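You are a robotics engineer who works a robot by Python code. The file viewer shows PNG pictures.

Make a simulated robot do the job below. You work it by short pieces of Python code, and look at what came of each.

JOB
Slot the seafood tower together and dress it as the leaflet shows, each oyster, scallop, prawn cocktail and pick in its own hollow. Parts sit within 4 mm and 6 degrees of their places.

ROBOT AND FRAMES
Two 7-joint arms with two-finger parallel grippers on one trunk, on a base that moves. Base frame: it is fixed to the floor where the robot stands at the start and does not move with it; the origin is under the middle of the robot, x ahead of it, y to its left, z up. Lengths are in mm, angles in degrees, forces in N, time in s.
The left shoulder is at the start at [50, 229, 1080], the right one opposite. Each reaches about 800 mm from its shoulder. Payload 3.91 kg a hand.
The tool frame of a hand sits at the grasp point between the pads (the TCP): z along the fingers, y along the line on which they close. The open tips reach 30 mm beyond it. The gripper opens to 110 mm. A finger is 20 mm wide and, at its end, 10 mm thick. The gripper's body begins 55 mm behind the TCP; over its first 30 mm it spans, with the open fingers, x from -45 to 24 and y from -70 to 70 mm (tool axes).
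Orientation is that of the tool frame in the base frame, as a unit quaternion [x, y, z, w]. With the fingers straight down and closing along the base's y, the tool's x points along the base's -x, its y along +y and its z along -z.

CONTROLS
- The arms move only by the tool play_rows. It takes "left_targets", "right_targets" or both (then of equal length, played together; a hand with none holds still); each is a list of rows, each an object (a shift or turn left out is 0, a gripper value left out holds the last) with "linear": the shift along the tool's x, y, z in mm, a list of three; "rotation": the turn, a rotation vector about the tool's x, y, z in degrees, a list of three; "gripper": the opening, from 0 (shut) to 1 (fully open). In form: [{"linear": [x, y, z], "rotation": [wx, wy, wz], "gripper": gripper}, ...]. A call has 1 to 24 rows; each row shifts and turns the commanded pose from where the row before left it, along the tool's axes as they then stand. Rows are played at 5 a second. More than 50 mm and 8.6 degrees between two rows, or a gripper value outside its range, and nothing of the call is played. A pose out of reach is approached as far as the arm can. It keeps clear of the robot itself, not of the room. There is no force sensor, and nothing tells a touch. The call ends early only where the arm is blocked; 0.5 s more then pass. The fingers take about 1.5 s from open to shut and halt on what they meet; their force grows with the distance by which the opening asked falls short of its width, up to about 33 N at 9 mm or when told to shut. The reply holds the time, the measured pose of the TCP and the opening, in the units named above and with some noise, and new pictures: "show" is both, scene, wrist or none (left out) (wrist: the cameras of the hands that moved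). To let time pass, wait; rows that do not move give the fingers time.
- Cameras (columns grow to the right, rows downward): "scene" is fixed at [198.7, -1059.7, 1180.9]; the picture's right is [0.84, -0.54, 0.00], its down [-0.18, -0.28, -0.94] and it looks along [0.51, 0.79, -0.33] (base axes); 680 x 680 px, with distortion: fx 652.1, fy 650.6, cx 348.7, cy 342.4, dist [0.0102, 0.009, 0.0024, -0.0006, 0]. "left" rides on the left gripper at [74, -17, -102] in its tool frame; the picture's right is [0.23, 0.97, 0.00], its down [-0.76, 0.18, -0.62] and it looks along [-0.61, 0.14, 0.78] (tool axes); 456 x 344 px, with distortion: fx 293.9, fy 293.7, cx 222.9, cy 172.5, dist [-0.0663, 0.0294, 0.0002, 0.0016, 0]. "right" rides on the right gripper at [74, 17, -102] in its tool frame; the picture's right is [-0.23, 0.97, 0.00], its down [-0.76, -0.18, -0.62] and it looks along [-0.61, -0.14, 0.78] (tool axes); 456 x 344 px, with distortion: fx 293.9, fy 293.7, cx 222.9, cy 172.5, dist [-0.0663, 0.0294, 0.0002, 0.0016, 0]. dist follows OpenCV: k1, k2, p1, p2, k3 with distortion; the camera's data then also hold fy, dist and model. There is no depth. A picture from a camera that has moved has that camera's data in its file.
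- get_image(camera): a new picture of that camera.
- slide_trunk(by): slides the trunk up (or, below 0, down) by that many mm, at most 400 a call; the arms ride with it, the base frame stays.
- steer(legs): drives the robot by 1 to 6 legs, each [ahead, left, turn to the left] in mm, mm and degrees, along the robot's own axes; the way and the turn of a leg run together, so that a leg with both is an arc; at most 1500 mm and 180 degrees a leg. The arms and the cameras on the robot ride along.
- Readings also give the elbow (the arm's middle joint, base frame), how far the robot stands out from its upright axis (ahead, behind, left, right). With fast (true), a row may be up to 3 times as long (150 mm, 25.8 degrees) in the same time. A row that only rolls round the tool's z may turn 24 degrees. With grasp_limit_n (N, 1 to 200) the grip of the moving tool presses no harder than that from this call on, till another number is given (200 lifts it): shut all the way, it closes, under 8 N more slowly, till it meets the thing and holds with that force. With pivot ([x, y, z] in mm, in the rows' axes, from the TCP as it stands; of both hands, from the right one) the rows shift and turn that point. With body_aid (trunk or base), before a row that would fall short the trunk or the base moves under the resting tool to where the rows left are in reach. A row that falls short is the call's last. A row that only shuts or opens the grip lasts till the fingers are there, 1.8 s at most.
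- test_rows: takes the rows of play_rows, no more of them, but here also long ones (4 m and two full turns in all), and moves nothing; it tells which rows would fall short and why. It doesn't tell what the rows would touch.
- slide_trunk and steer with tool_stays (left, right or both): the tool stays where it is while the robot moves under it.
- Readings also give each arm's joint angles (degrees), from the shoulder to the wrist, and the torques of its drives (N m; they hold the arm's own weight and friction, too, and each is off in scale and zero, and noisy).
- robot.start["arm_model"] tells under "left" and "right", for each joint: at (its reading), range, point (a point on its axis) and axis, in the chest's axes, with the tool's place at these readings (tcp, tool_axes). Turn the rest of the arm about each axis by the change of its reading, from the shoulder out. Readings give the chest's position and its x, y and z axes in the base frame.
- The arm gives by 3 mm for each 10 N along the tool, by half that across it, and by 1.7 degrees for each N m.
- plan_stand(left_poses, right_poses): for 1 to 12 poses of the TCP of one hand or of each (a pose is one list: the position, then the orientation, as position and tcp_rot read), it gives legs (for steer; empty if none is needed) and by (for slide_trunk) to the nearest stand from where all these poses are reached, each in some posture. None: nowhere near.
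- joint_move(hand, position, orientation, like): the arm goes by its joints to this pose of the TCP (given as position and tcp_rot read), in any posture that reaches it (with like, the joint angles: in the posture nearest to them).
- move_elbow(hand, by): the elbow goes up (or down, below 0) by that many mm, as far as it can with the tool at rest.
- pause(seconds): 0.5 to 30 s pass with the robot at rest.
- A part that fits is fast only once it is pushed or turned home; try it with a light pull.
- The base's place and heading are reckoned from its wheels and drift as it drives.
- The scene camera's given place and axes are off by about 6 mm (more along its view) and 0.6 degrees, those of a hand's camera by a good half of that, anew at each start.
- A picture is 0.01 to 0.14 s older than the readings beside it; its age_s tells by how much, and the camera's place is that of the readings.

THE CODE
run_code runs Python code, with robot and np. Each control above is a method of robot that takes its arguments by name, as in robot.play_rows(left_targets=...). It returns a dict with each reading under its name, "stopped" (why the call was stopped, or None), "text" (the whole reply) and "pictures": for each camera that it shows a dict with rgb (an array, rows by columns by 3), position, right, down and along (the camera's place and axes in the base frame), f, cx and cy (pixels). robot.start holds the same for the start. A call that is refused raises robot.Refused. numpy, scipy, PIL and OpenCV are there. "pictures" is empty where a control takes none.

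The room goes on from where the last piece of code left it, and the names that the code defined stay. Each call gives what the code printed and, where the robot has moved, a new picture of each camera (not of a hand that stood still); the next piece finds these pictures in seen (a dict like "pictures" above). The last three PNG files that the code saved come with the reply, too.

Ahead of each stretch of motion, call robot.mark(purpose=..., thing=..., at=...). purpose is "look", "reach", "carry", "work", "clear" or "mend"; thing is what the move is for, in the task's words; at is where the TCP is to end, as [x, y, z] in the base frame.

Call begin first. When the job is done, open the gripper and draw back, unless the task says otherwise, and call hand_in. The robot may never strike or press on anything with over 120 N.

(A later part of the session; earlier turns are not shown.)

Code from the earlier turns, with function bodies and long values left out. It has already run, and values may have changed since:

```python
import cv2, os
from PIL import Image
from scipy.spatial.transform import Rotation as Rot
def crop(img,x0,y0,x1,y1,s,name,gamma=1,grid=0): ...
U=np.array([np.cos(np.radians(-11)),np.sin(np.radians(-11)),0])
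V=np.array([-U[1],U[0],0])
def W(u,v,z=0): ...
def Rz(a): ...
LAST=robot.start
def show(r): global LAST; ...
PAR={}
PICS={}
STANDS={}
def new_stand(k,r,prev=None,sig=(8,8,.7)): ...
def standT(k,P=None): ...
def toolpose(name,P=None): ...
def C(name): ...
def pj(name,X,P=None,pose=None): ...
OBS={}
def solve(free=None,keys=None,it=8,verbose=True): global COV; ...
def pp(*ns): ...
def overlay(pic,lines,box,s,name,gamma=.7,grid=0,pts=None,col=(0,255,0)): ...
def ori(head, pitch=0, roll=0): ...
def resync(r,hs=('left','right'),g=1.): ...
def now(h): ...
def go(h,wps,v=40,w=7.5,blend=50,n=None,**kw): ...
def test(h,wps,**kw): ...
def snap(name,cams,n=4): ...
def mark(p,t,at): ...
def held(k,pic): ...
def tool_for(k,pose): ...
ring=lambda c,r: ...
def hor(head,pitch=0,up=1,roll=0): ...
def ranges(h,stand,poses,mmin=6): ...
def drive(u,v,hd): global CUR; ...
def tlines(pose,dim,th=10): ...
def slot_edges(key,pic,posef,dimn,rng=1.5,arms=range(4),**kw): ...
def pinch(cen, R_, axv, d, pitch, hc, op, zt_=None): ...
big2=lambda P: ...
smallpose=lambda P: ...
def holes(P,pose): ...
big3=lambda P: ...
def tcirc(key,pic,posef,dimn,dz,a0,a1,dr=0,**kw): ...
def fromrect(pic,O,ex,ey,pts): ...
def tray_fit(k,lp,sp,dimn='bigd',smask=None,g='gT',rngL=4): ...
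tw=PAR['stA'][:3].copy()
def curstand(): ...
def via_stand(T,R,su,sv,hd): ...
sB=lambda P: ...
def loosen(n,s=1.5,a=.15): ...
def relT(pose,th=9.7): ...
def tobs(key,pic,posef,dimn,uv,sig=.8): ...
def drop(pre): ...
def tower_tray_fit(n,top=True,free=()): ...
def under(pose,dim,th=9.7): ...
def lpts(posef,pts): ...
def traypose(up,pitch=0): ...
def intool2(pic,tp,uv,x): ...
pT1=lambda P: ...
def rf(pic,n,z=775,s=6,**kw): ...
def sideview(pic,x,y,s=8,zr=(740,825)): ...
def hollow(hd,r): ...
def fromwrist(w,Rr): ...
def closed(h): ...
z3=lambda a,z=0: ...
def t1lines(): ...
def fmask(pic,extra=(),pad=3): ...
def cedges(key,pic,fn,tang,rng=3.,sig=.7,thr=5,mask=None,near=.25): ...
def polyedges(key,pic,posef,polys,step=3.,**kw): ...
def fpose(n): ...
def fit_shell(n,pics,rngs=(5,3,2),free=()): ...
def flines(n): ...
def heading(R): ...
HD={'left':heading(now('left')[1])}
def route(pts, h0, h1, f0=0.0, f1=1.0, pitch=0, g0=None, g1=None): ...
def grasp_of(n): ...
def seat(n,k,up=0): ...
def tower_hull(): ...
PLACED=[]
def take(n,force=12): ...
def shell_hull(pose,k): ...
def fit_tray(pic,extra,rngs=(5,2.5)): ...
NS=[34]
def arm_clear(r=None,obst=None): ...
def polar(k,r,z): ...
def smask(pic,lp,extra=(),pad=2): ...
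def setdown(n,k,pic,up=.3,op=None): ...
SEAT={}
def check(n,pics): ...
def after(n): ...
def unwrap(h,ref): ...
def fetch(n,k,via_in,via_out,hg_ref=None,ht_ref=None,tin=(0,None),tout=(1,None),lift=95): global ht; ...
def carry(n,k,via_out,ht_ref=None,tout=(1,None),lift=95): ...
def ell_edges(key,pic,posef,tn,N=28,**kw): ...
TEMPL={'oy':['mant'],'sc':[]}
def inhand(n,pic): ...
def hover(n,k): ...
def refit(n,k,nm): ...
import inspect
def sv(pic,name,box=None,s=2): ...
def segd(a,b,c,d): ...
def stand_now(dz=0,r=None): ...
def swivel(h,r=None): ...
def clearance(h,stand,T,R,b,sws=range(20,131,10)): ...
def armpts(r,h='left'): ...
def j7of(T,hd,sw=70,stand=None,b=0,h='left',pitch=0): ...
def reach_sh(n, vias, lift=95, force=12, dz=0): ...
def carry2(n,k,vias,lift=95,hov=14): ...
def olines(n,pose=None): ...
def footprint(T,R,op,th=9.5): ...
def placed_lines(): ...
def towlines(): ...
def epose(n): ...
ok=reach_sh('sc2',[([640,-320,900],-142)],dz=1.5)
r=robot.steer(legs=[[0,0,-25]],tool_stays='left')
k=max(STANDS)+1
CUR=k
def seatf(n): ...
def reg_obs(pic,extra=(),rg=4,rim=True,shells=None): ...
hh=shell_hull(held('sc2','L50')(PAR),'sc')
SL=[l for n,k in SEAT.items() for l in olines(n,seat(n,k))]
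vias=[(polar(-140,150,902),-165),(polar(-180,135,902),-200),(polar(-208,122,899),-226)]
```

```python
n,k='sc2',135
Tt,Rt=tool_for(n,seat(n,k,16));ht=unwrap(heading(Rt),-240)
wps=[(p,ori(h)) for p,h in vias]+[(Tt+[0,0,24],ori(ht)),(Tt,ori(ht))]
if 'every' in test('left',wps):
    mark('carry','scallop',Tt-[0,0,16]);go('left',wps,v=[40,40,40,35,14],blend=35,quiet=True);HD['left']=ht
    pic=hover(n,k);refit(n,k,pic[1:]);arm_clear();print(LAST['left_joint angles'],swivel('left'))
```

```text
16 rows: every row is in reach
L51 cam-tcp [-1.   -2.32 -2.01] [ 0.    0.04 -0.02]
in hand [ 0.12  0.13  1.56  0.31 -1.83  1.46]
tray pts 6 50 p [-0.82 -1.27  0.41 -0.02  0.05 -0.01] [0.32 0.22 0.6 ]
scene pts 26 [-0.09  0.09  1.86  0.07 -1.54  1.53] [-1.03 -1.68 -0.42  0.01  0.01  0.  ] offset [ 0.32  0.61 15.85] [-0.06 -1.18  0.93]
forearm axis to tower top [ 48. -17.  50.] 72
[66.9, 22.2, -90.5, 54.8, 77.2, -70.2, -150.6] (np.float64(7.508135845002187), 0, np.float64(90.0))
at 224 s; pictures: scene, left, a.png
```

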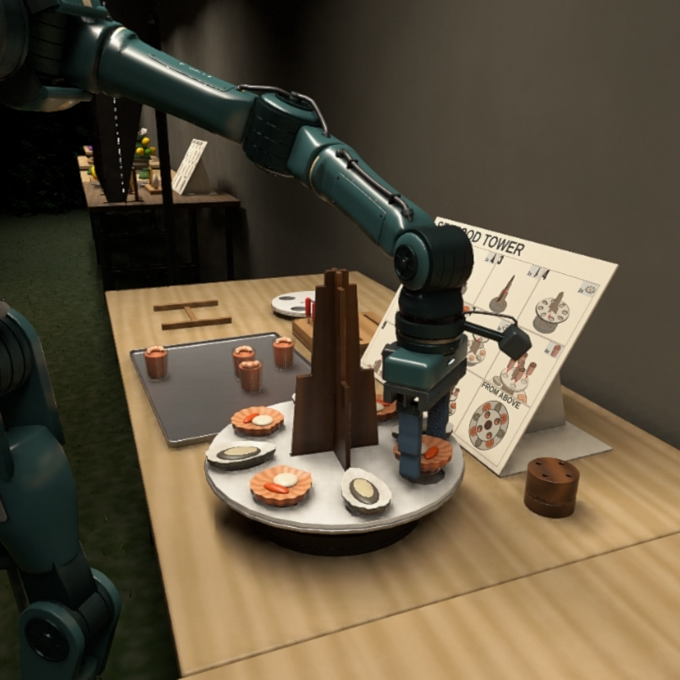

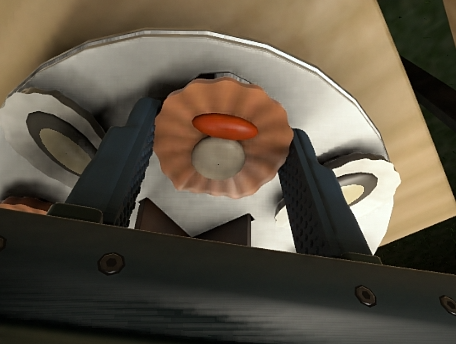

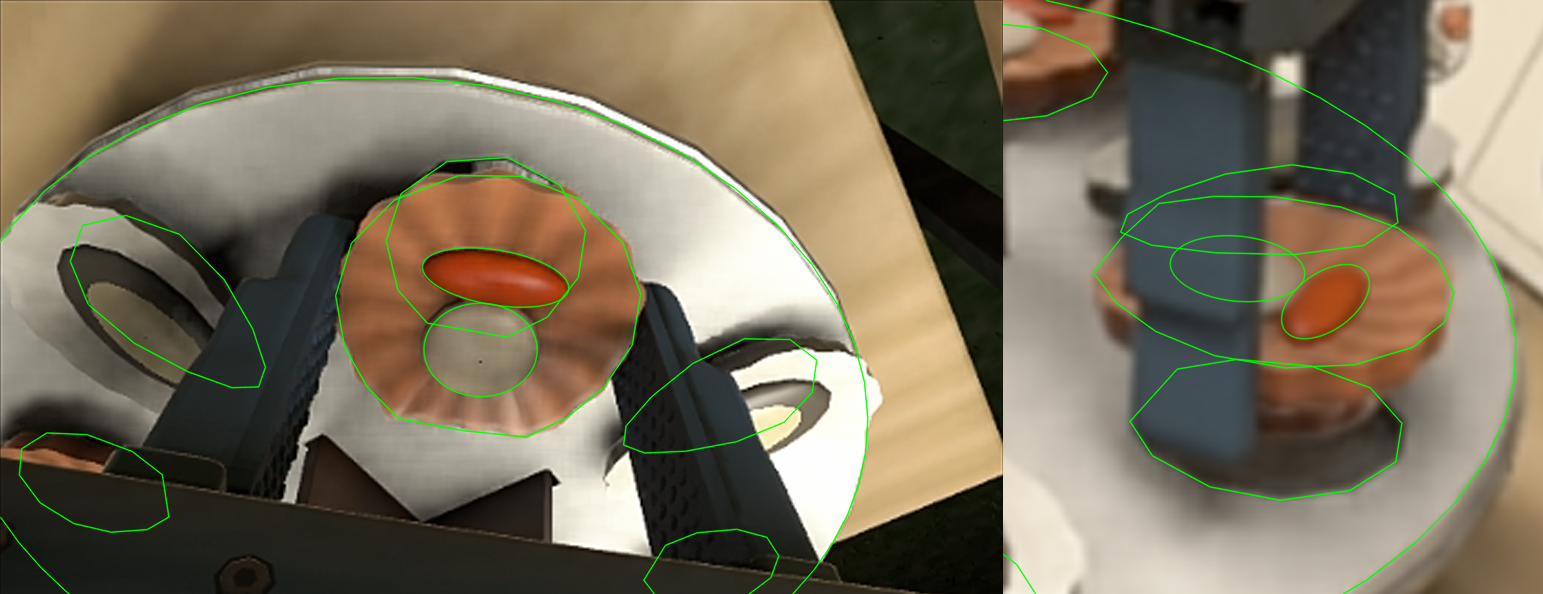

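```python
T,R=setdown('sc2',135,pic,up=.5); go('left',[(T+[0,0,50],R)],v=25,quiet=True); after('sc2')
```

```text
tcp moved -13.0 wanted -15.346978809766483
L52 cam-tcp [-1.17 -1.21 -0.81] [-0.12  0.    0.18]
tray pts 0 65 p [-0.72 -0.15  1.26 -0.02  0.01  0.01] [0.36 0.29 0.57]
sc2 seat error [ 1.27  0.6   0.32 -0.86 -2.06 -0.93] +- [0.13 0.12 0.21 0.46 0.48 1.07]
at 227 s; pictures: scene, left, c.png
```

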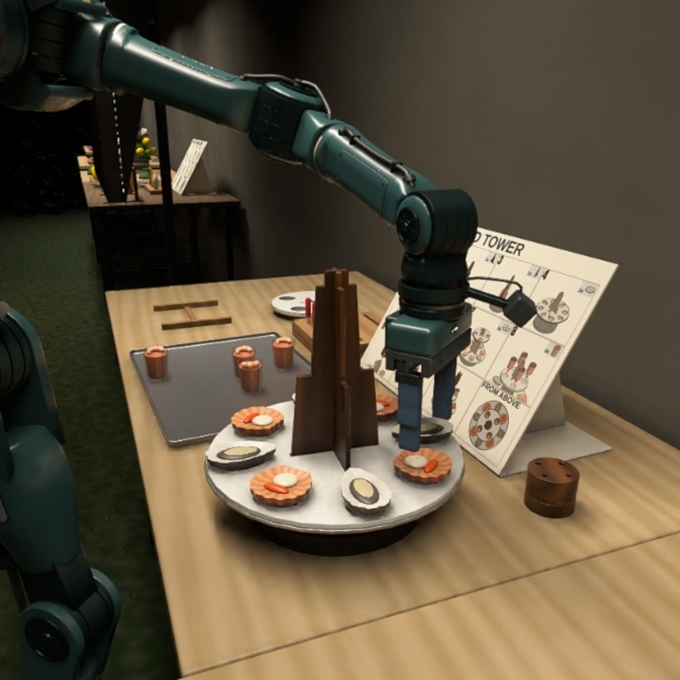

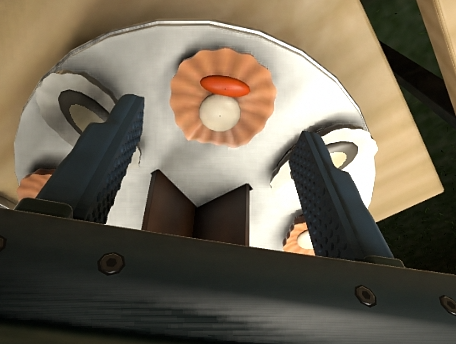

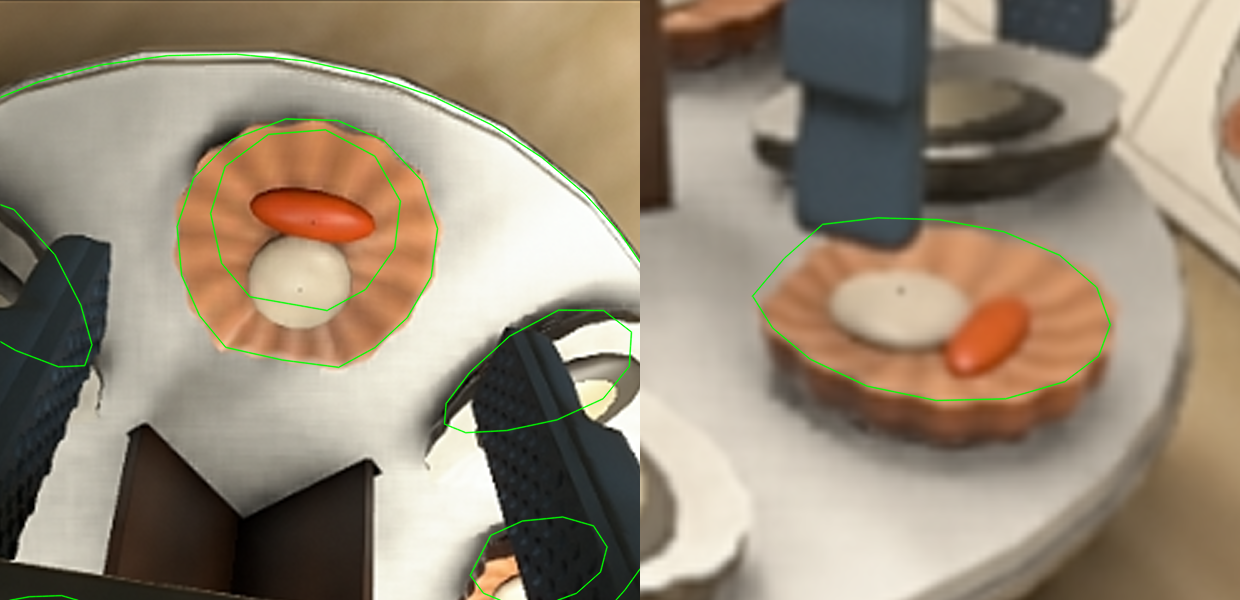

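```python
def uvof(p): p=np.asarray(p,float);return np.array([p[:2]@U[:2],p[:2]@V[:2]])
def standof(pic):
    d=PICS[pic];r=d['r'];Rs,ts=standT(d['stand']);c=Rs@np.array(r['chest position'])+ts;a=Rs@np.array(r['chest axes']).T;return c,np.degrees(np.arctan2(a[1,0],a[0,0]))
out=[]
for nm in PICS:
    if nm[0]=='S' or PICS[nm]['r'] is None: continue
    try: c,hd=standof(nm)
    except Exception as e: continue
    X=np.array([[x,y,200] for x in range(-300,401,50) for y in range(-350,351,50)])@Rz(hd).T+[c[0],c[1],0]
    cam=C(nm);ok=((X-cam['position'])@cam['along'])>100;m=fmask(nm,pad=0);uv=pj(nm,X)
    Y=(X-cam['position']);Y=Y/np.linalg.norm(Y,axis=1,keepdims=True);ok&=Y@cam['along']>.65
    t=(750-cam['position'][2])/(200-cam['position'][2]);H=cam['position']+(X-cam['position'])*t;ok&=(H[:,:2]@U[:2])<440
    f=np.mean([o and m(*q) for o,q in zip(ok,uv)]);out.append((round(f,2),nm,np.round(uvof(c)).tolist(),round(hd)))
out=sorted(out)[::-1][:10];print(out)
ims=[crop(PICS[o[1]]['rgb'],0,0,456,290,1.5,None,.45) for o in out[:6]]
for im,o in zip(ims,out): cv2.putText(im,o[1],(5,20),0,.7,(255,255,0),2)
Image.fromarray(np.vstack([np.hstack(ims[i:i+2]) for i in(0,2,4)])).save('a.png')
print(robot.start['stands out'])
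```

```text
[(np.float64(0.44), 'L18', [7.0, 39.0], -11), (np.float64(0.29), 'L13', [197.0, -189.0], -42), (np.float64(0.25), 'L14', [196.0, -188.0], -42), (np.float64(0.2), 'L17', [197.0, -189.0], -42), (np.float64(0.12), 'L7', [198.0, -189.0], -42), (np.float64(0.11), 'L15', [197.0, -189.0], -42), (np.float64(0.09), 'L8', [196.0, -188.0], -42), (np.float64(0.08), 'L9', [196.0, -188.0], -42), (np.float64(0.08), 'L44', [191.0, -188.0], -43), (np.float64(0.08), 'L16', [195.0, -188.0], -42)]
[513.0, 295.0, 423.0, 531.0]
at 227 s; pictures: a.png
```

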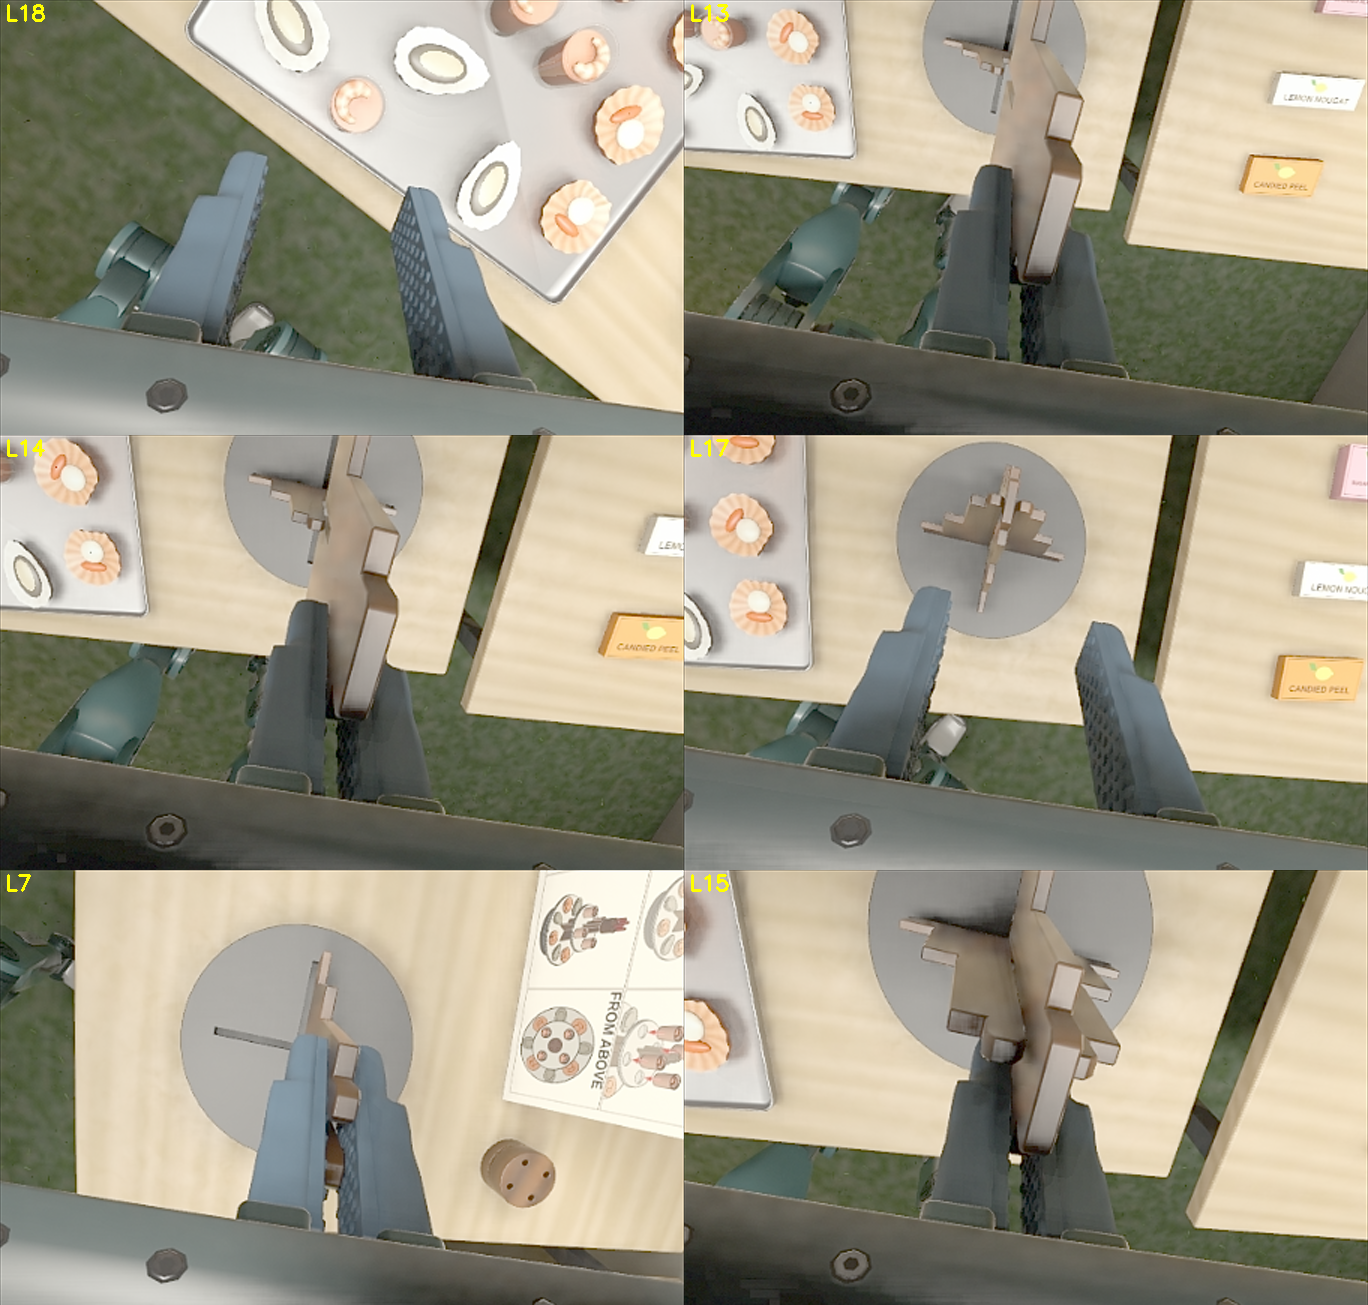

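```python
print(uvof(curstand()[0]),curstand())
def stand_uv(u,v,hd,z=1272): p=W(u,v);return (p[0],p[1],hd,z)
sm=smallpose(PAR)[0];print(sm,PAR['small'])
for st in [(180,185,-56),(175,230,-60),(180,230,-50)]:
    print('pick',st);ranges('left',stand_uv(*st),[('t%d'%h,sm+[0,0,20],ori(h)) for h in(-56.4,33.6)])
cap=np.array([772,-637,790.])
for st in [(175,-200,-55),(165,-215,-70)]:
    print('STAND',st);S=stand_uv(*st)
    ranges('left',S,[('over',np.r_[tw[:2],z],ori(-61.4)) for z in(1085,985)])
    d=Rz(-16.4)[:,0]
    ranges('right',S,[('pinch up%d z%d r%d'%(up,z,r_),np.r_[tw[:2],z]-d*r_,hor(-16.4,0,up)) for up in(1,-1) for z,r_ in((965,170),(965,82),(921,82))])
    ranges('left',S,[('cap h%d p%d'%(h,p),cap,ori(h,p)) for h,p in((-55,45),(-75,45),(-75,55),(-90,45),(-75,35))])
    ranges('left',S,[('pk%d'%i,PAR['pk%d'%i]-[0,0,5],ori(0)) for i in(0,3)])
print(LAST['right_joint angles'],swivel('right'))
```

```text
[ 193.9 -187. ] (array([ 154.66, -220.56, 1275.  ]), np.float64(-56.61332256495436))
[939.42 206.72 774.02] [939.42 206.72 774.02 -11.05]
pick (180, 185, -56)
t-56 [ 357  636 -288] b0 sw-10..150 best 31 [32, 33, 48, 33, -4, -77, -55] | b1 sw25..150 best 30 [56, 59, -114, 33, -48, 48, 141]
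t33 [ 357  636 -288] b0 sw-10..150 best 31 [32, 33, 48, 33, -4, -77, 35] | b1 sw25..150 best 31 [24, 49, -10, 33, -127, 70, -128]
pick (175, 230, -60)
t-56 [ 349  634 -288] b0 sw-10..150 best 34 [27, 34, 41, 37, 4, -79, -48] | b1 sw25..150 best 27 [20, 46, 2, 37, -136, 73, 145]
t33 [ 349  634 -288] b0 sw-10..150 best 34 [27, 34, 41, 37, 4, -79, 42] | b1 sw25..150 best 34 [25, 57, -35, 37, -105, 64, -119]
pick (180, 230, -50)
t-56 [ 450  560 -288] b0 sw-10..150 best 25 [42, 26, 38, 27, -9, -75, -48] | b1 sw25..150 best 25 [39, 39, -19, 27, -135, 70, 145]
t33 [ 450  560 -288] b0 sw-10..150 best 25 [42, 26, 38, 27, -9, -75, 42] | b1 sw25..150 best 25 [41, 42, -35, 27, -121, 68, -122]
STAND (175, -200, -55)
over [464 202   3] b0 sw65..130 best 35 [105, 41, -110, 94, 100, -79, 45] | b1 sw65..130 best 35 [105, 41, -110, 94, -80, 79, -135]
over [464 202 -97] b0 sw50..130 best 41 [87, 40, -104, 92, 87, -74, 46] | b1 sw50..130 best 37 [87, 40, -104, 92, -93, 74, -134]
pinch up1 z965 r170 [ 183  -23 -307] b0 sw55..105 best 19 [56, 6, -128, 100, -51, -80, -153] | b1 sw-10..105 best 40 [24, 17, -90, 100, 108, 49, 9]
pinch up1 z965 r82 [ 252   32 -307] b0 sw55..115 best 21 [59, -1, -123, 85, -45, -69, -148] | b1 sw-10..115 best 29 [34, 6, -91, 85, 115, 47, 14]
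pinch up1 z921 r82 [ 252   32 -351] b0 sw-10..110 best 23 [47, 1, -113, 76, -59, -61, -148] | b1 sw-10..110 best 27 [29, 4, -89, 76, 103, 43, 23]
pinch up-1 z965 r170 [ 183  -23 -307] b0 sw-10..105 best 40 [24, 17, -90, 100, -72, -49, 9] | b1 sw55..105 best 19 [56, 6, -128, 100, 129, 80, -153]
pinch up-1 z965 r82 [ 252   32 -307] b0 sw-10..115 best 29 [34, 6, -91, 85, -65, -47, 14] | b1 sw55..115 best 21 [59, -1, -123, 85, 135, 69, -148]
pinch up-1 z921 r82 [ 252   32 -351] b0 sw-10..110 best 27 [29, 4, -89, 76, -77, -43, 23] | b1 sw-10..110 best 23 [47, 1, -113, 76, 121, 61, -148]
cap h-55 p45 [ 565  289 -348] 
cap h-75 p45 [ 574  335 -348] 
cap h-75 p55 [ 554  343 -373] 
cap h-90 p45 [ 590  366 -348] 
cap h-75 p35 [ 597  327 -326] 
pk0 [ 180  728 -251] b0 sw-10..150 best 38 [-15, 63, 12, 40, 76, -68, 2]
pk3 [ 263  641 -250] b0 sw-10..145 best 58 [-6, 75, -25, 61, 91, -56, 28] | b1 sw50..145 best 20 [-6, 75, -25, 61, -89, 56, -152]
STAND (165, -215, -70)
over [389 331   3] b0 sw70..110 best 30 [113, 68, -117, 109, 96, -82, 47] | b1 sw70..110 best 30 [113, 68, -117, 109, -84, 82, -133] | b2 sw105..140 best 23 [-42, 123, 29, 109, 108, -66, 44] | b3 sw105..140 best 23 [-42, 123, 29, 109, -72, 66, -136]
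over [389 331 -97] b0 sw55..115 best 37 [85, 68, -104, 106, 83, -73, 49] | b1 sw55..115 best 37 [85, 68, -104, 106, -97, 73, -131] | b2 sw130..145 best 11 [-54, 135, 16, 106, 109, -41, 45] | b3 sw130..145 best 11 [-54, 135, 16, 106, -71, 41, -135]
pinch up1 z965 r170 [ 175   41 -307] b0 sw55..105 best 18 [53, -5, -125, 91, -53, -66, -154] | b1 sw-10..105 best 28 [24, 5, -92, 91, 107, 37, 8]
pinch up1 z965 r82 [ 227  112 -307] b0 sw-10..85 best 13 [42, -10, -105, 73, -62, -44, -158] | b1 sw-10..85 best 14 [30, -8, -90, 73, 108, 33, 15]
pinch up1 z921 r82 [ 227  112 -351] b0 sw-5..80 best 13 [28, -10, -92, 63, -86, -33, -151] | b1 sw-5..80 best 13 [28, -10, -92, 63, 94, 33, 29]
pinch up-1 z965 r170 [ 175   41 -307] b0 sw-10..105 best 28 [24, 5, -92, 91, -73, -37, 8] | b1 sw55..105 best 18 [53, -5, -125, 91, 127, 66, -154]
pinch up-1 z965 r82 [ 227  112 -307] b0 sw-10..85 best 14 [30, -8, -90, 73, -72, -33, 15] | b1 sw-10..85 best 13 [42, -10, -105, 73, 118, 44, -158]
pinch up-1 z921 r82 [ 227  112 -351] b0 sw-5..80 best 13 [28, -10, -92, 63, -86, -33, 29] | b1 sw-5..80 best 13 [28, -10, -92, 63, 94, 33, -151]
cap h-55 p45 [ 464  442 -348] b0 sw-10..145 best 34 [33, 32, -30, 36, 37, -20, 11] | b1 sw10..150 best 26 [42, 38, -64, 36, -137, 14, -144]
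cap h-75 p45 [ 460  489 -348] b0 sw-10..150 best 23 [38, 32, -29, 25, 92, -27, -58] | b1 sw-10..150 best 23 [38, 32, -29, 25, -88, 27, 122]
cap h-75 p55 [ 438  490 -373] b0 sw-10..150 best 21 [35, 20, 32, 23, 62, -35, -88] | b1 sw-10..150 best 21 [35, 20, 32, 23, -118, 35, 92]
cap h-90 p45 [ 467  523 -348] 
cap h-75 p35 [ 485  486 -326] b0 sw-10..125 best 18 [51, 35, -81, 21, 124, -26, -47] | b1 sw-5..150 best 18 [51, 35, -81, 21, -56, 26, 133]
pk0 [ -22  766 -251] b0 sw-10..150 best 22 [-7, 53, 110, 25, -9, -77, -30] | b1 sw25..150 best 12 [-22, 52, 78, 25, -147, 76, 160] | b2 sw20..85 best 21 [148, 125, -124, 25, 61, -71, -16] | b3 sw25..85 best 11 [158, 128, -102, 25, -147, 76, 160]
pk3 [  81  704 -250] b0 sw-10..120 best 35 [-30, 44, 53, 57, 51, -79, 9] | b1 sw80..120 best 8 [-53, 60, 30, 57, -92, 59, -163] | b2 sw40..85 best 14 [145, 133, -132, 57, 60, -75, 12] | b3 sw80..85 best 6 [137, 128, -140, 57, -108, 68, -165]
[100.2, 52.8, -66.9, 117.2, -68.7, 114.2, -109.7] (np.float64(7.512339847868361), 1, np.float64(80.0))
at 227 s; pictures: none, as the robot has not moved
```

```python
wps=[(polar(-208,125,908),ori(-226),.7),(polar(-180,140,918),ori(-197),.7),(polar(-140,165,928),ori(-150),.8),(W(775,-180,935),ori(-100),1),(W(820,-25,935),ori(-56.4),1)]
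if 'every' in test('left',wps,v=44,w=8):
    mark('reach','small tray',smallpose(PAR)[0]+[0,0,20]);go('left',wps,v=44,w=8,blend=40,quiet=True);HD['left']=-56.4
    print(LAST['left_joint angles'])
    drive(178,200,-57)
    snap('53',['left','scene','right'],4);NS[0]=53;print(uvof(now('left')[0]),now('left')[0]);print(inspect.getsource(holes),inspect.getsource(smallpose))
```

```text
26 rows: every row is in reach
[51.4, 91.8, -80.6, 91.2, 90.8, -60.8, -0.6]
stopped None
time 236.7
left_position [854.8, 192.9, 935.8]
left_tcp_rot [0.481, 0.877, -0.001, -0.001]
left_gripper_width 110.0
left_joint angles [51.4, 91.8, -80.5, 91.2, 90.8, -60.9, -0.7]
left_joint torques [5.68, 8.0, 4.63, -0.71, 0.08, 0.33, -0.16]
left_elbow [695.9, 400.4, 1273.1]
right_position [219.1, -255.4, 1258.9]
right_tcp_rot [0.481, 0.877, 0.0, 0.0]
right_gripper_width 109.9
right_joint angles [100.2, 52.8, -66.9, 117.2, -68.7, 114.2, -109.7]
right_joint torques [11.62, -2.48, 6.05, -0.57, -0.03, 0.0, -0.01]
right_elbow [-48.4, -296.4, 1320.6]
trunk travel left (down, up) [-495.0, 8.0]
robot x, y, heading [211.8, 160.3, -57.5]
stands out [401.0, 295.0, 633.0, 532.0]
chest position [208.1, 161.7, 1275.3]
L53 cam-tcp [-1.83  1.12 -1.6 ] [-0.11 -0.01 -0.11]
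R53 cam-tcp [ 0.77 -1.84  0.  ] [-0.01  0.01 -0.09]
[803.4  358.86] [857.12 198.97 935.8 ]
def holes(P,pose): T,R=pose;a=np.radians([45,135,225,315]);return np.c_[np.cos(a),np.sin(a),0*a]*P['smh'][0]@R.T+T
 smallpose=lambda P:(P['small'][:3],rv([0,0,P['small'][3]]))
at 237 s; pictures: scene, right, left
```

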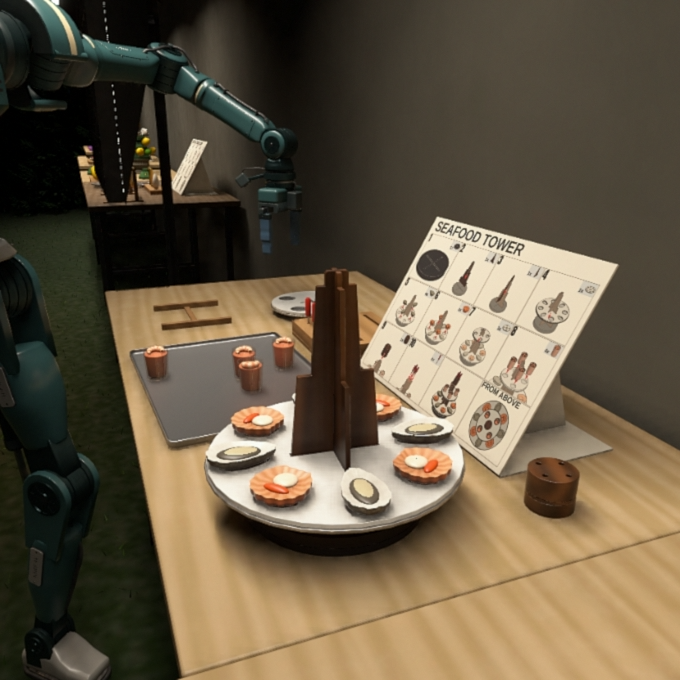

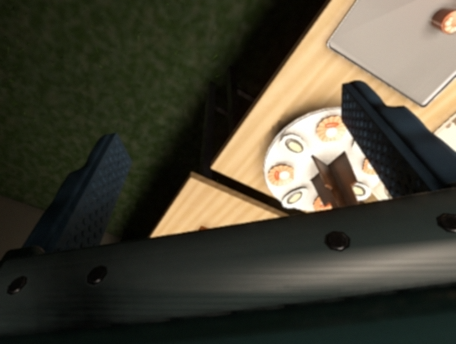

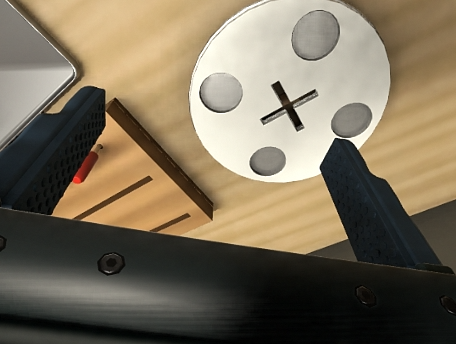

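```python
print({k:v for k,v in PAR.items() if k.startswith('sm')},[k for k in OBS if 'sm' in k][:30],CUR,PAR['st%d'%CUR])
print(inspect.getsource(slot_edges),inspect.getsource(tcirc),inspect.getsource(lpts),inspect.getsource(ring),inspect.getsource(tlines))
crop(PICS['L53']['rgb'],180,0,400,195,6,'a.png',1.3);
```

```text
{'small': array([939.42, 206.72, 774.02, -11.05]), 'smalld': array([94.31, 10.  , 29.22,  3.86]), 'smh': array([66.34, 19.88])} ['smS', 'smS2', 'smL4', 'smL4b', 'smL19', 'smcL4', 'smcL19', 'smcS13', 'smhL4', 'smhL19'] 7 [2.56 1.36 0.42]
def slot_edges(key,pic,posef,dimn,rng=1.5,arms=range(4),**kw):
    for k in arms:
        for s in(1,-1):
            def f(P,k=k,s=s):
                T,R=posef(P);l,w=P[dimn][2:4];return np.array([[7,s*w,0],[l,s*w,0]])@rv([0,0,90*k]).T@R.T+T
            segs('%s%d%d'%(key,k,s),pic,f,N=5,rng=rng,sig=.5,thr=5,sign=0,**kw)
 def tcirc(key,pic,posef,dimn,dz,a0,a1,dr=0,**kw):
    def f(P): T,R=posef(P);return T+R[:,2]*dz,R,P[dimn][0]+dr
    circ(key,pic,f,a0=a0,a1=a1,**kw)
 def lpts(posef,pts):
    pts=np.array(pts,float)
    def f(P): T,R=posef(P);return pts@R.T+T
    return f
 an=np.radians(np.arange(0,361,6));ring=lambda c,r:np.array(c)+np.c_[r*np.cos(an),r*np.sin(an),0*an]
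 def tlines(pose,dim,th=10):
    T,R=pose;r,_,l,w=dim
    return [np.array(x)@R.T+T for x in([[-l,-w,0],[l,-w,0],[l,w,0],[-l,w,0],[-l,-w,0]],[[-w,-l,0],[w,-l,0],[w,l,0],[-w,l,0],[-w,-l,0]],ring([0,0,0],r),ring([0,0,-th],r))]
at 237 s; pictures: a.png
```

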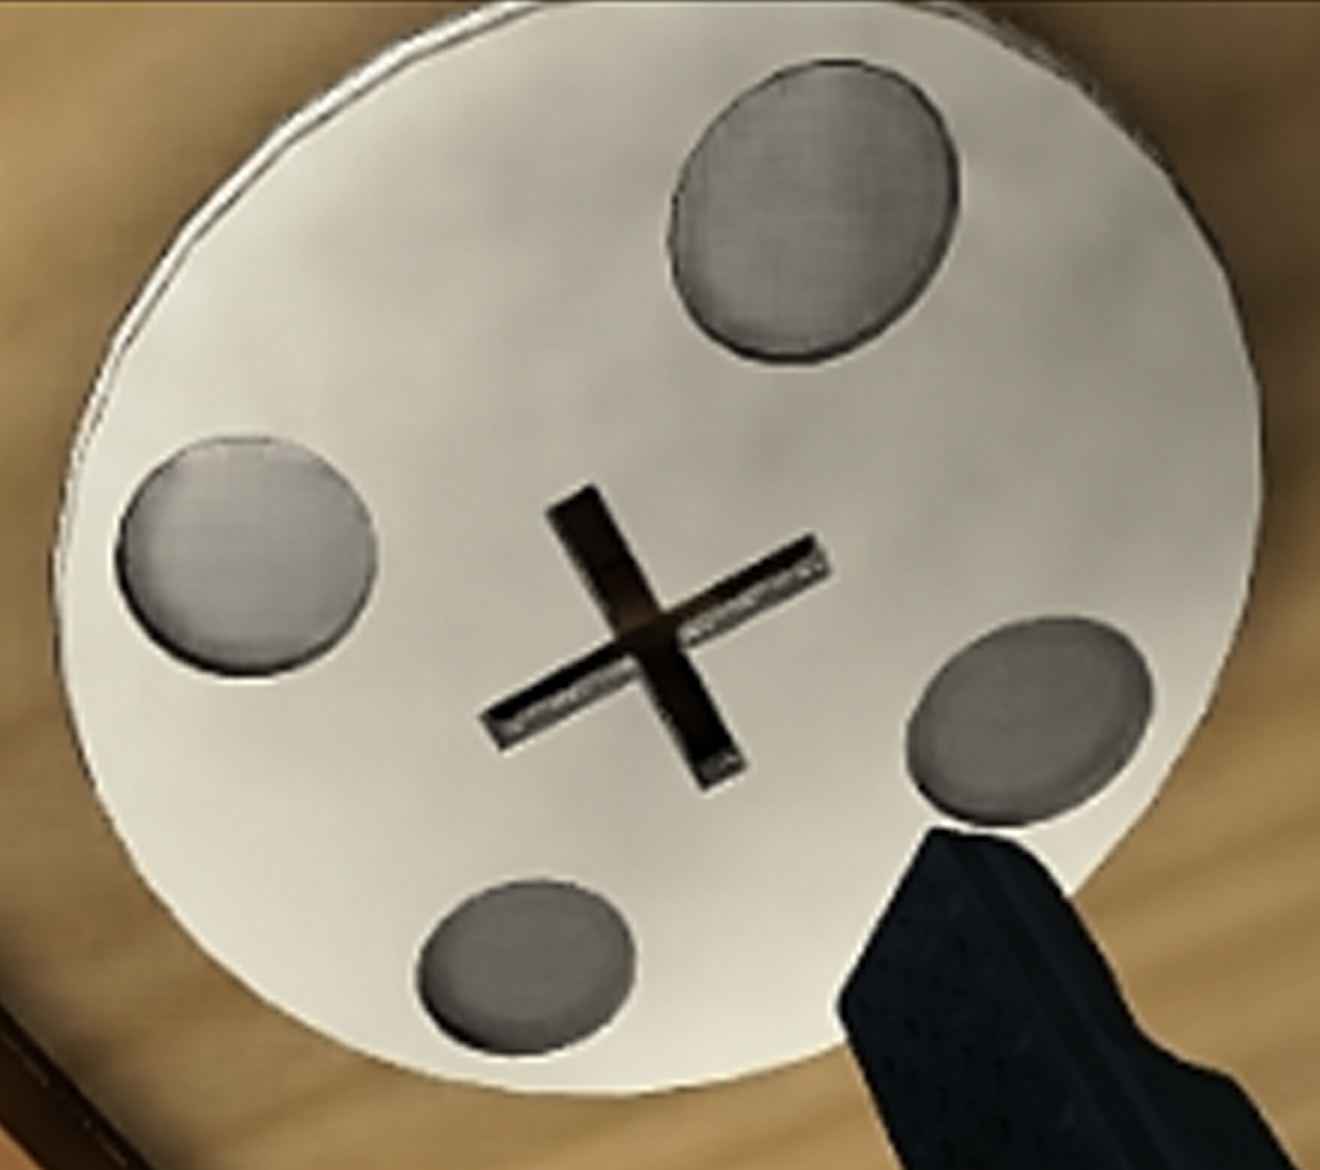

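```python
def st_obs(key,pic,posef,rng=3,mask=None,parts='hsr',sig=.7,thr=6):
    ks=[];a=np.linspace(0,2*np.pi,24,endpoint=False);dg=np.radians([45,135,225,315])
    if 'h' in parts:
        def f(P,e=0):
            T,R=posef(P);rr,r0=P['smh'];c=np.repeat(np.c_[np.cos(dg),np.sin(dg)]*rr,24,0);aa=np.tile(a,4)+e
            return np.c_[c+r0*np.c_[np.cos(aa),np.sin(aa)],0*aa]@R.T+T
        cedges(key+'h',pic,f,lambda P:f(P,.01),rng=rng,mask=mask,sig=sig,thr=thr);ks.append(key+'h')
    if 's' in parts:
        def g(P,e=0):
            T,R=posef(P);l,w=P['smalld'][2:4];p=[[x+e,s*w,0] for s in(1,-1) for x in np.linspace(7,l-3,5)]+[[l,y+e,0] for y in(-1.5,1.5)]
            return np.vstack([np.array(p)@Rz(90*k).T for k in range(4)])@R.T+T
        cedges(key+'s',pic,g,lambda P:g(P,.1),rng=min(rng,2),mask=mask,sig=sig,thr=thr,near=.6);ks.append(key+'s')
    if 'r' in parts:
        b=np.linspace(0,2*np.pi,72,endpoint=False)
        def h(P,e=0): T,R=posef(P);return np.c_[np.cos(b+e),np.sin(b+e),0*b]*P['smalld'][0]@R.T+T
        cedges(key+'r',pic,h,lambda P:h(P,.01),rng=rng,mask=mask,sig=sig*2,thr=thr);ks.append(key+'r')
    return [k for k in ks if k in OBS]
def st_lines(pose,bottom=False):
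    T,R=pose;L=tlines(pose,PAR['smalld'],9.7)[:4 if bottom else 3]
    return L+[ring(c,PAR['smh'][1])@R.T+T for c in holes(PAR,(np.zeros(3),np.eye(3)))]
ks=st_obs('smL53','L53',smallpose,9,fmask('L53'),'h');solve(free=['st7'],keys=ks,verbose=False)
for rg in(4,2):
    ks=st_obs('smL53','L53',smallpose,rg,fmask('L53'))+reg_obs('R53',[],rg*.7,rim=False)
    solve(free=['st7','p_L53','p_R53','small','smalld','smh'],keys=ks+['smS','smS2','smL4','smL4b','smL19','smcL4','smcL19','smcS13','smhL4','smhL19'],verbose=True)
pp('st7','p_L53','p_R53','small','smalld','smh')
Image.fromarray(np.hstack([overlay('L53',st_lines(smallpose(PAR)),(180,0,400,195),4,None,1.2),overlay('R53',SL+t1lines()[-1:],(250,90,400,220),6,None,1)])).save('a.png')
```

```text
rms px: {'smL53h': 0.18, 'smL53s': 0.12, 'smL53r': 0.99, 'rmantoy2R53': 0.2, 'rmantoy3R53': 0.18, 'rmantoy1R53': 0.88, 'rroesc4R53': 0.23, 'rmussc4R53': 0.26, 'rroesc1R53': 0.33, 'rmussc1R53': 0.26, 'smS': 0.08, 'smS2': 0.24, 'smL4': 0.18, 'smL4b': 0.99, 'smL19': 0.24, 'smcL4': 0.18, 'smcL19': 0.16, 'smcS13': 0.25, 'smhL4': 0.14, 'smhL19': 0.2}
rms px: {'smL53h': 0.14, 'smL53s': 0.08, 'smL53r': 0.57, 'rmantoy2R53': 0.11, 'rmantoy3R53': 0.08, 'rmantoy1R53': 0.26, 'rroesc4R53': 0.18, 'rmussc4R53': 0.2, 'rroesc1R53': 0.27, 'rmussc1R53': 0.14, 'smS': 0.08, 'smS2': 0.24, 'smL4': 0.2, 'smL4b': 0.99, 'smL19': 0.25, 'smcL4': 0.16, 'smcL19': 0.16, 'smcS13': 0.25, 'smhL4': 0.14, 'smhL19': 0.2}
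st7 [ 2.38 -0.39  0.49] +- [0.66 1.17 0.09]
p_L53 [-0.05  0.02 -0.57 -0.01  0.04 -0.  ] +- [0.57 0.55 0.47 0.09 0.09 0.1 ]
p_R53 [ 0.04 -0.04  0.13 -0.02 -0.02 -0.01] +- [0.57 0.55 0.58 0.08 0.09 0.08]
small [939.38 206.81 774.14 -11.09] +- [0.23 0.21 0.26 0.14]
smalld [94.47 10.   29.25  3.98] +- [    0.17 10000.       0.24     0.11]
smh [66.43 20.03] +- [0.15 0.08]
at 237 s; pictures: a.png
```

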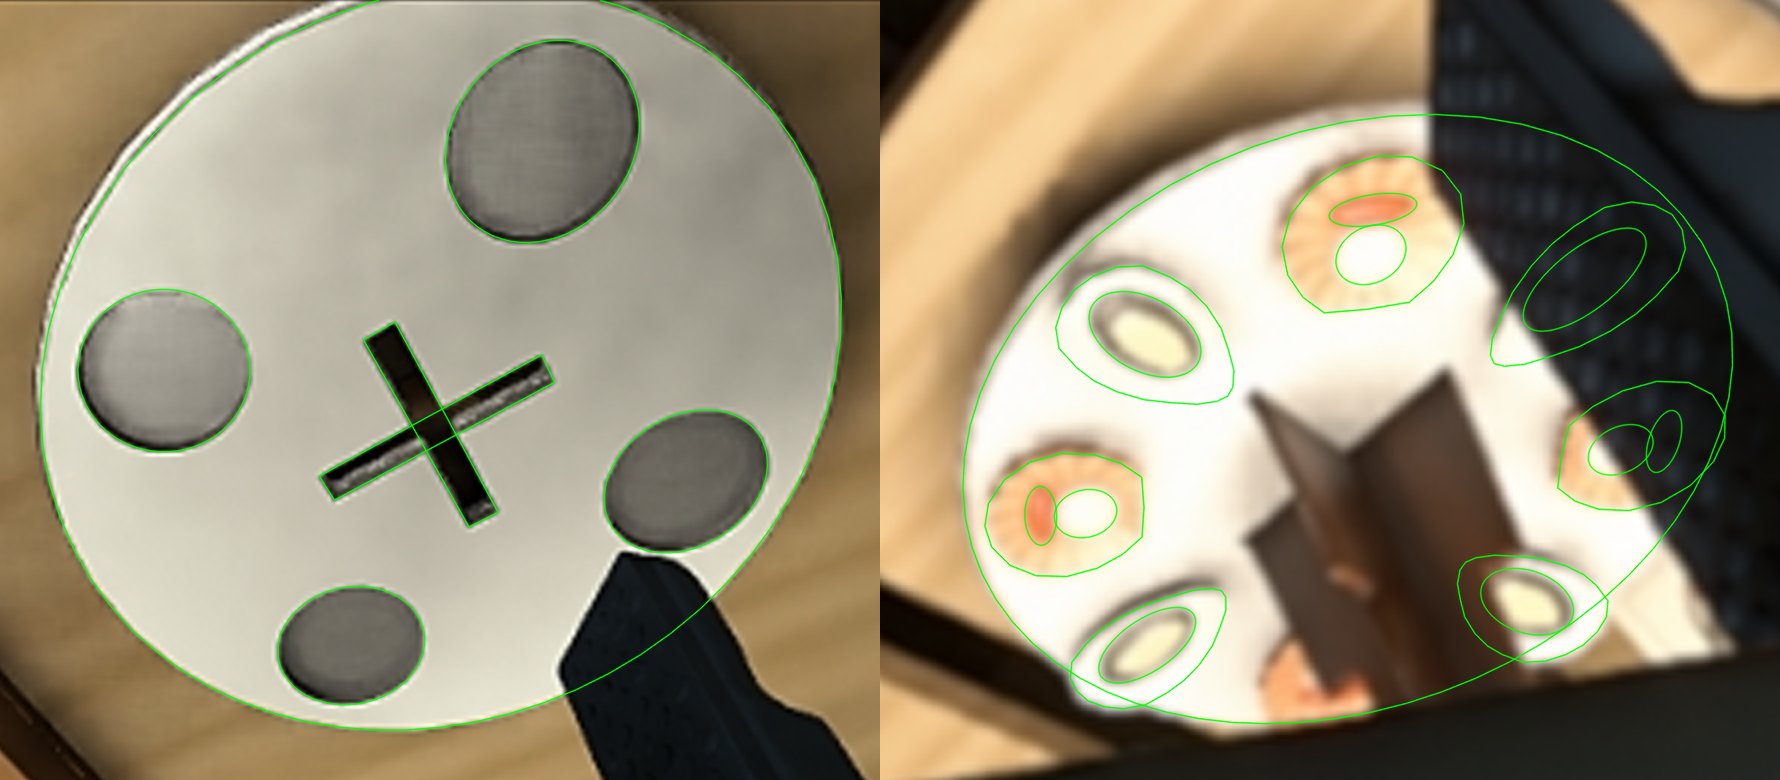

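```python
sm=smallpose(PAR)[0];hg=PAR['small'][3]-45;TIP_=25.5
wps=[(sm+[0,0,TIP_+55],ori(hg),1),(sm+[0,0,TIP_+7],ori(hg),1)]
if 'every' in test('left',wps):
    mark('reach','small tray',sm+[0,0,20]);go('left',wps,v=[38,16],blend=30,quiet=True);HD['left']=hg
    snap('54',['left','scene'],4);NS[0]=54;loosen('L54',1.5,.12)
    for rg in(6,2.5):
        ks=st_obs('smL54','L54',smallpose,rg,fmask('L54'),'hs');solve(free=['p_L54'],keys=ks,verbose=True)
    pp('p_L54');T,R=toolpose('L54');print('tool in tray frame',Rz(hg).T@(T-sm),Rot.from_matrix(R@ori(hg).T).as_rotvec(degrees=True),LAST['left_joint angles'])
    fp=footprint(sm+[0,0,TIP_],ori(hg),110)
    overlay('L54',st_lines(smallpose(PAR))+footprint(T,R,110),(0,0,456,280),3,'a.png',1.2)
```

```text
6 rows: every row is in reach
L54 cam-tcp [-1.31  1.08 -0.24] [0.01 0.1  0.03]
rms px: {'smL54h': 0.4, 'smL54s': 0.63}
rms px: {'smL54h': 0.29, 'smL54s': 0.26}
p_L54 [-0.34  0.31 -1.19 -0.04 -0.02 -0.16] +- [0.09 0.09 0.14 0.1  0.1  0.06]
tool in tray frame [ 0.02  0.6  32.29] [-0.06 -0.09  0.05] [42.7, 65.4, -79.5, 43.2, 102.9, -54.0, -27.3]
at 239 s; pictures: scene, left, a.png
```

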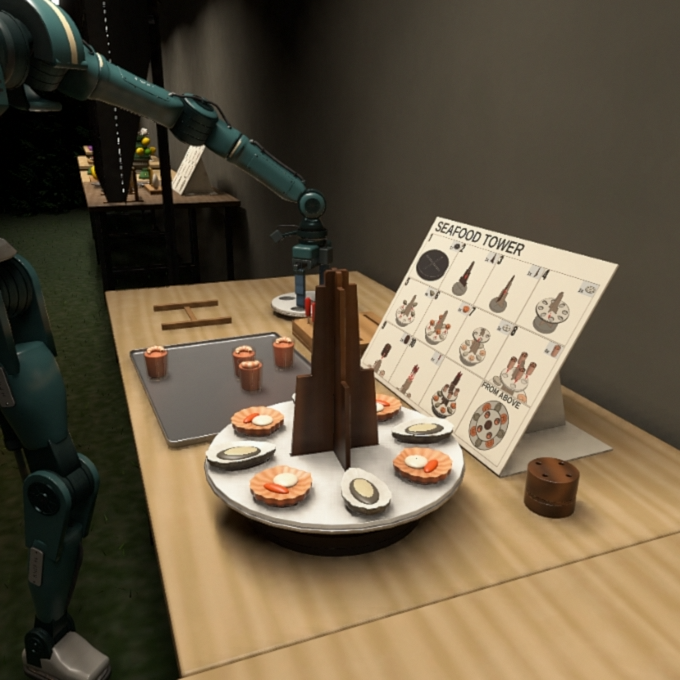

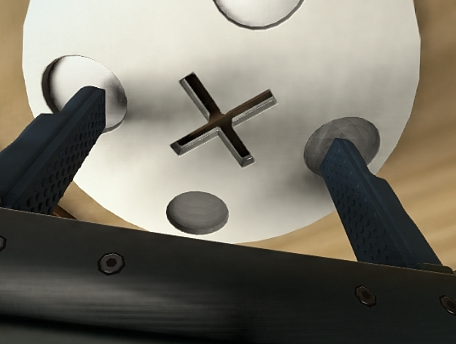

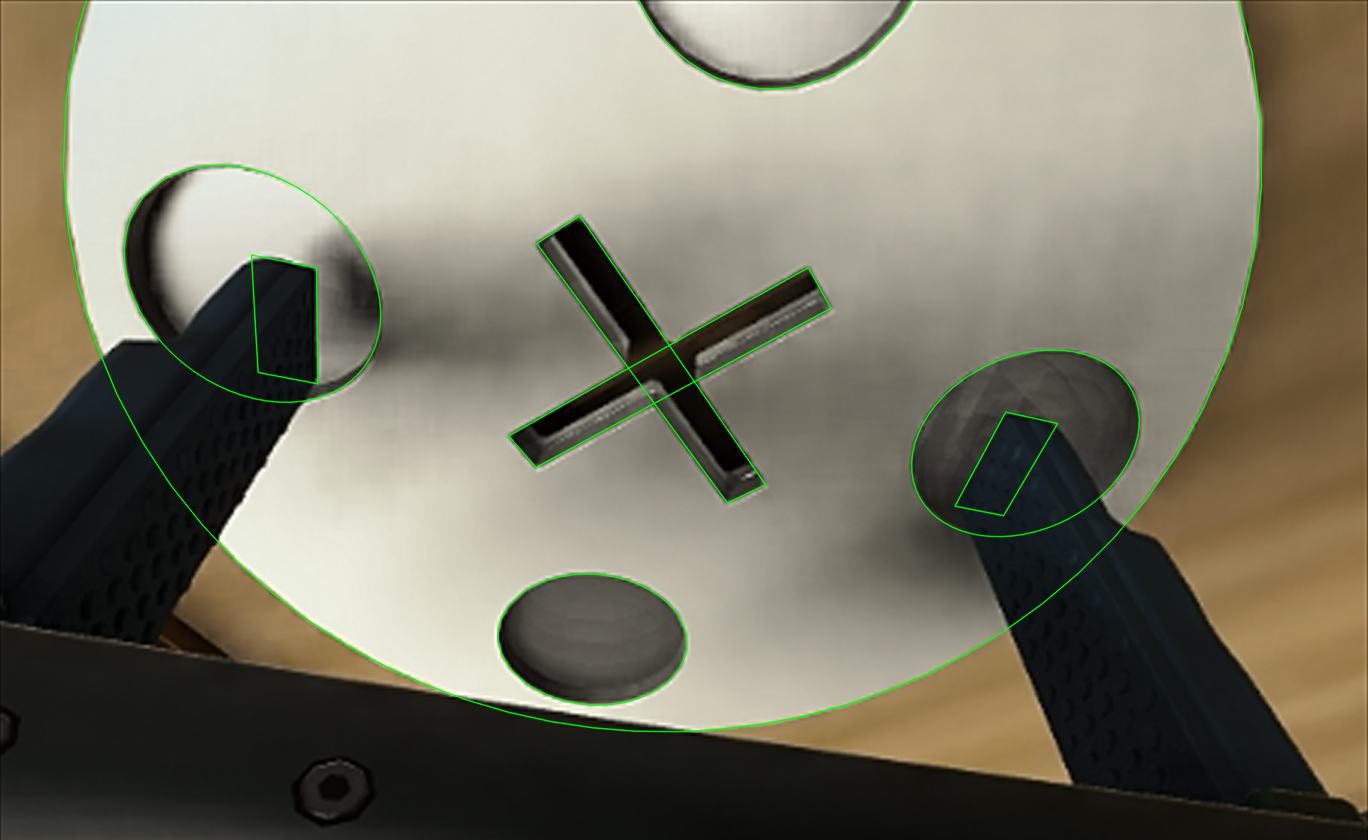

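```python
Ts,Rs=smallpose(PAR)
L=[ring(c+[0,0,-6],PAR['smh'][1])@Rs.T+Ts for c in holes(PAR,(np.zeros(3),np.eye(3)))]+tlines((Ts-[0,0,9.7],Rs),PAR['smalld'])[:2]
o=[overlay('L54',L,(30,45,140,140),7,None,1.2),overlay('L54',L,(165,65,285,175),6,None,1.)]
o2=[overlay('L54',L,(205,0,315,40),7,None,1.2),overlay('L54',L,(160,185,240,240),6,None,1.)]
H=max(x.shape[0] for x in o);pad=lambda x,H:np.pad(x,((0,H-x.shape[0]),(0,0),(0,0)))
a=np.hstack([pad(x,H) for x in o]);H=max(x.shape[0] for x in o2);b=np.hstack([pad(x,H) for x in o2]);b=np.pad(b,((0,0),(0,a.shape[1]-b.shape[1]),(0,0)))
Image.fromarray(np.vstack([a,b])).save('a.png')
```

```text
at 239 s; pictures: a.png
```

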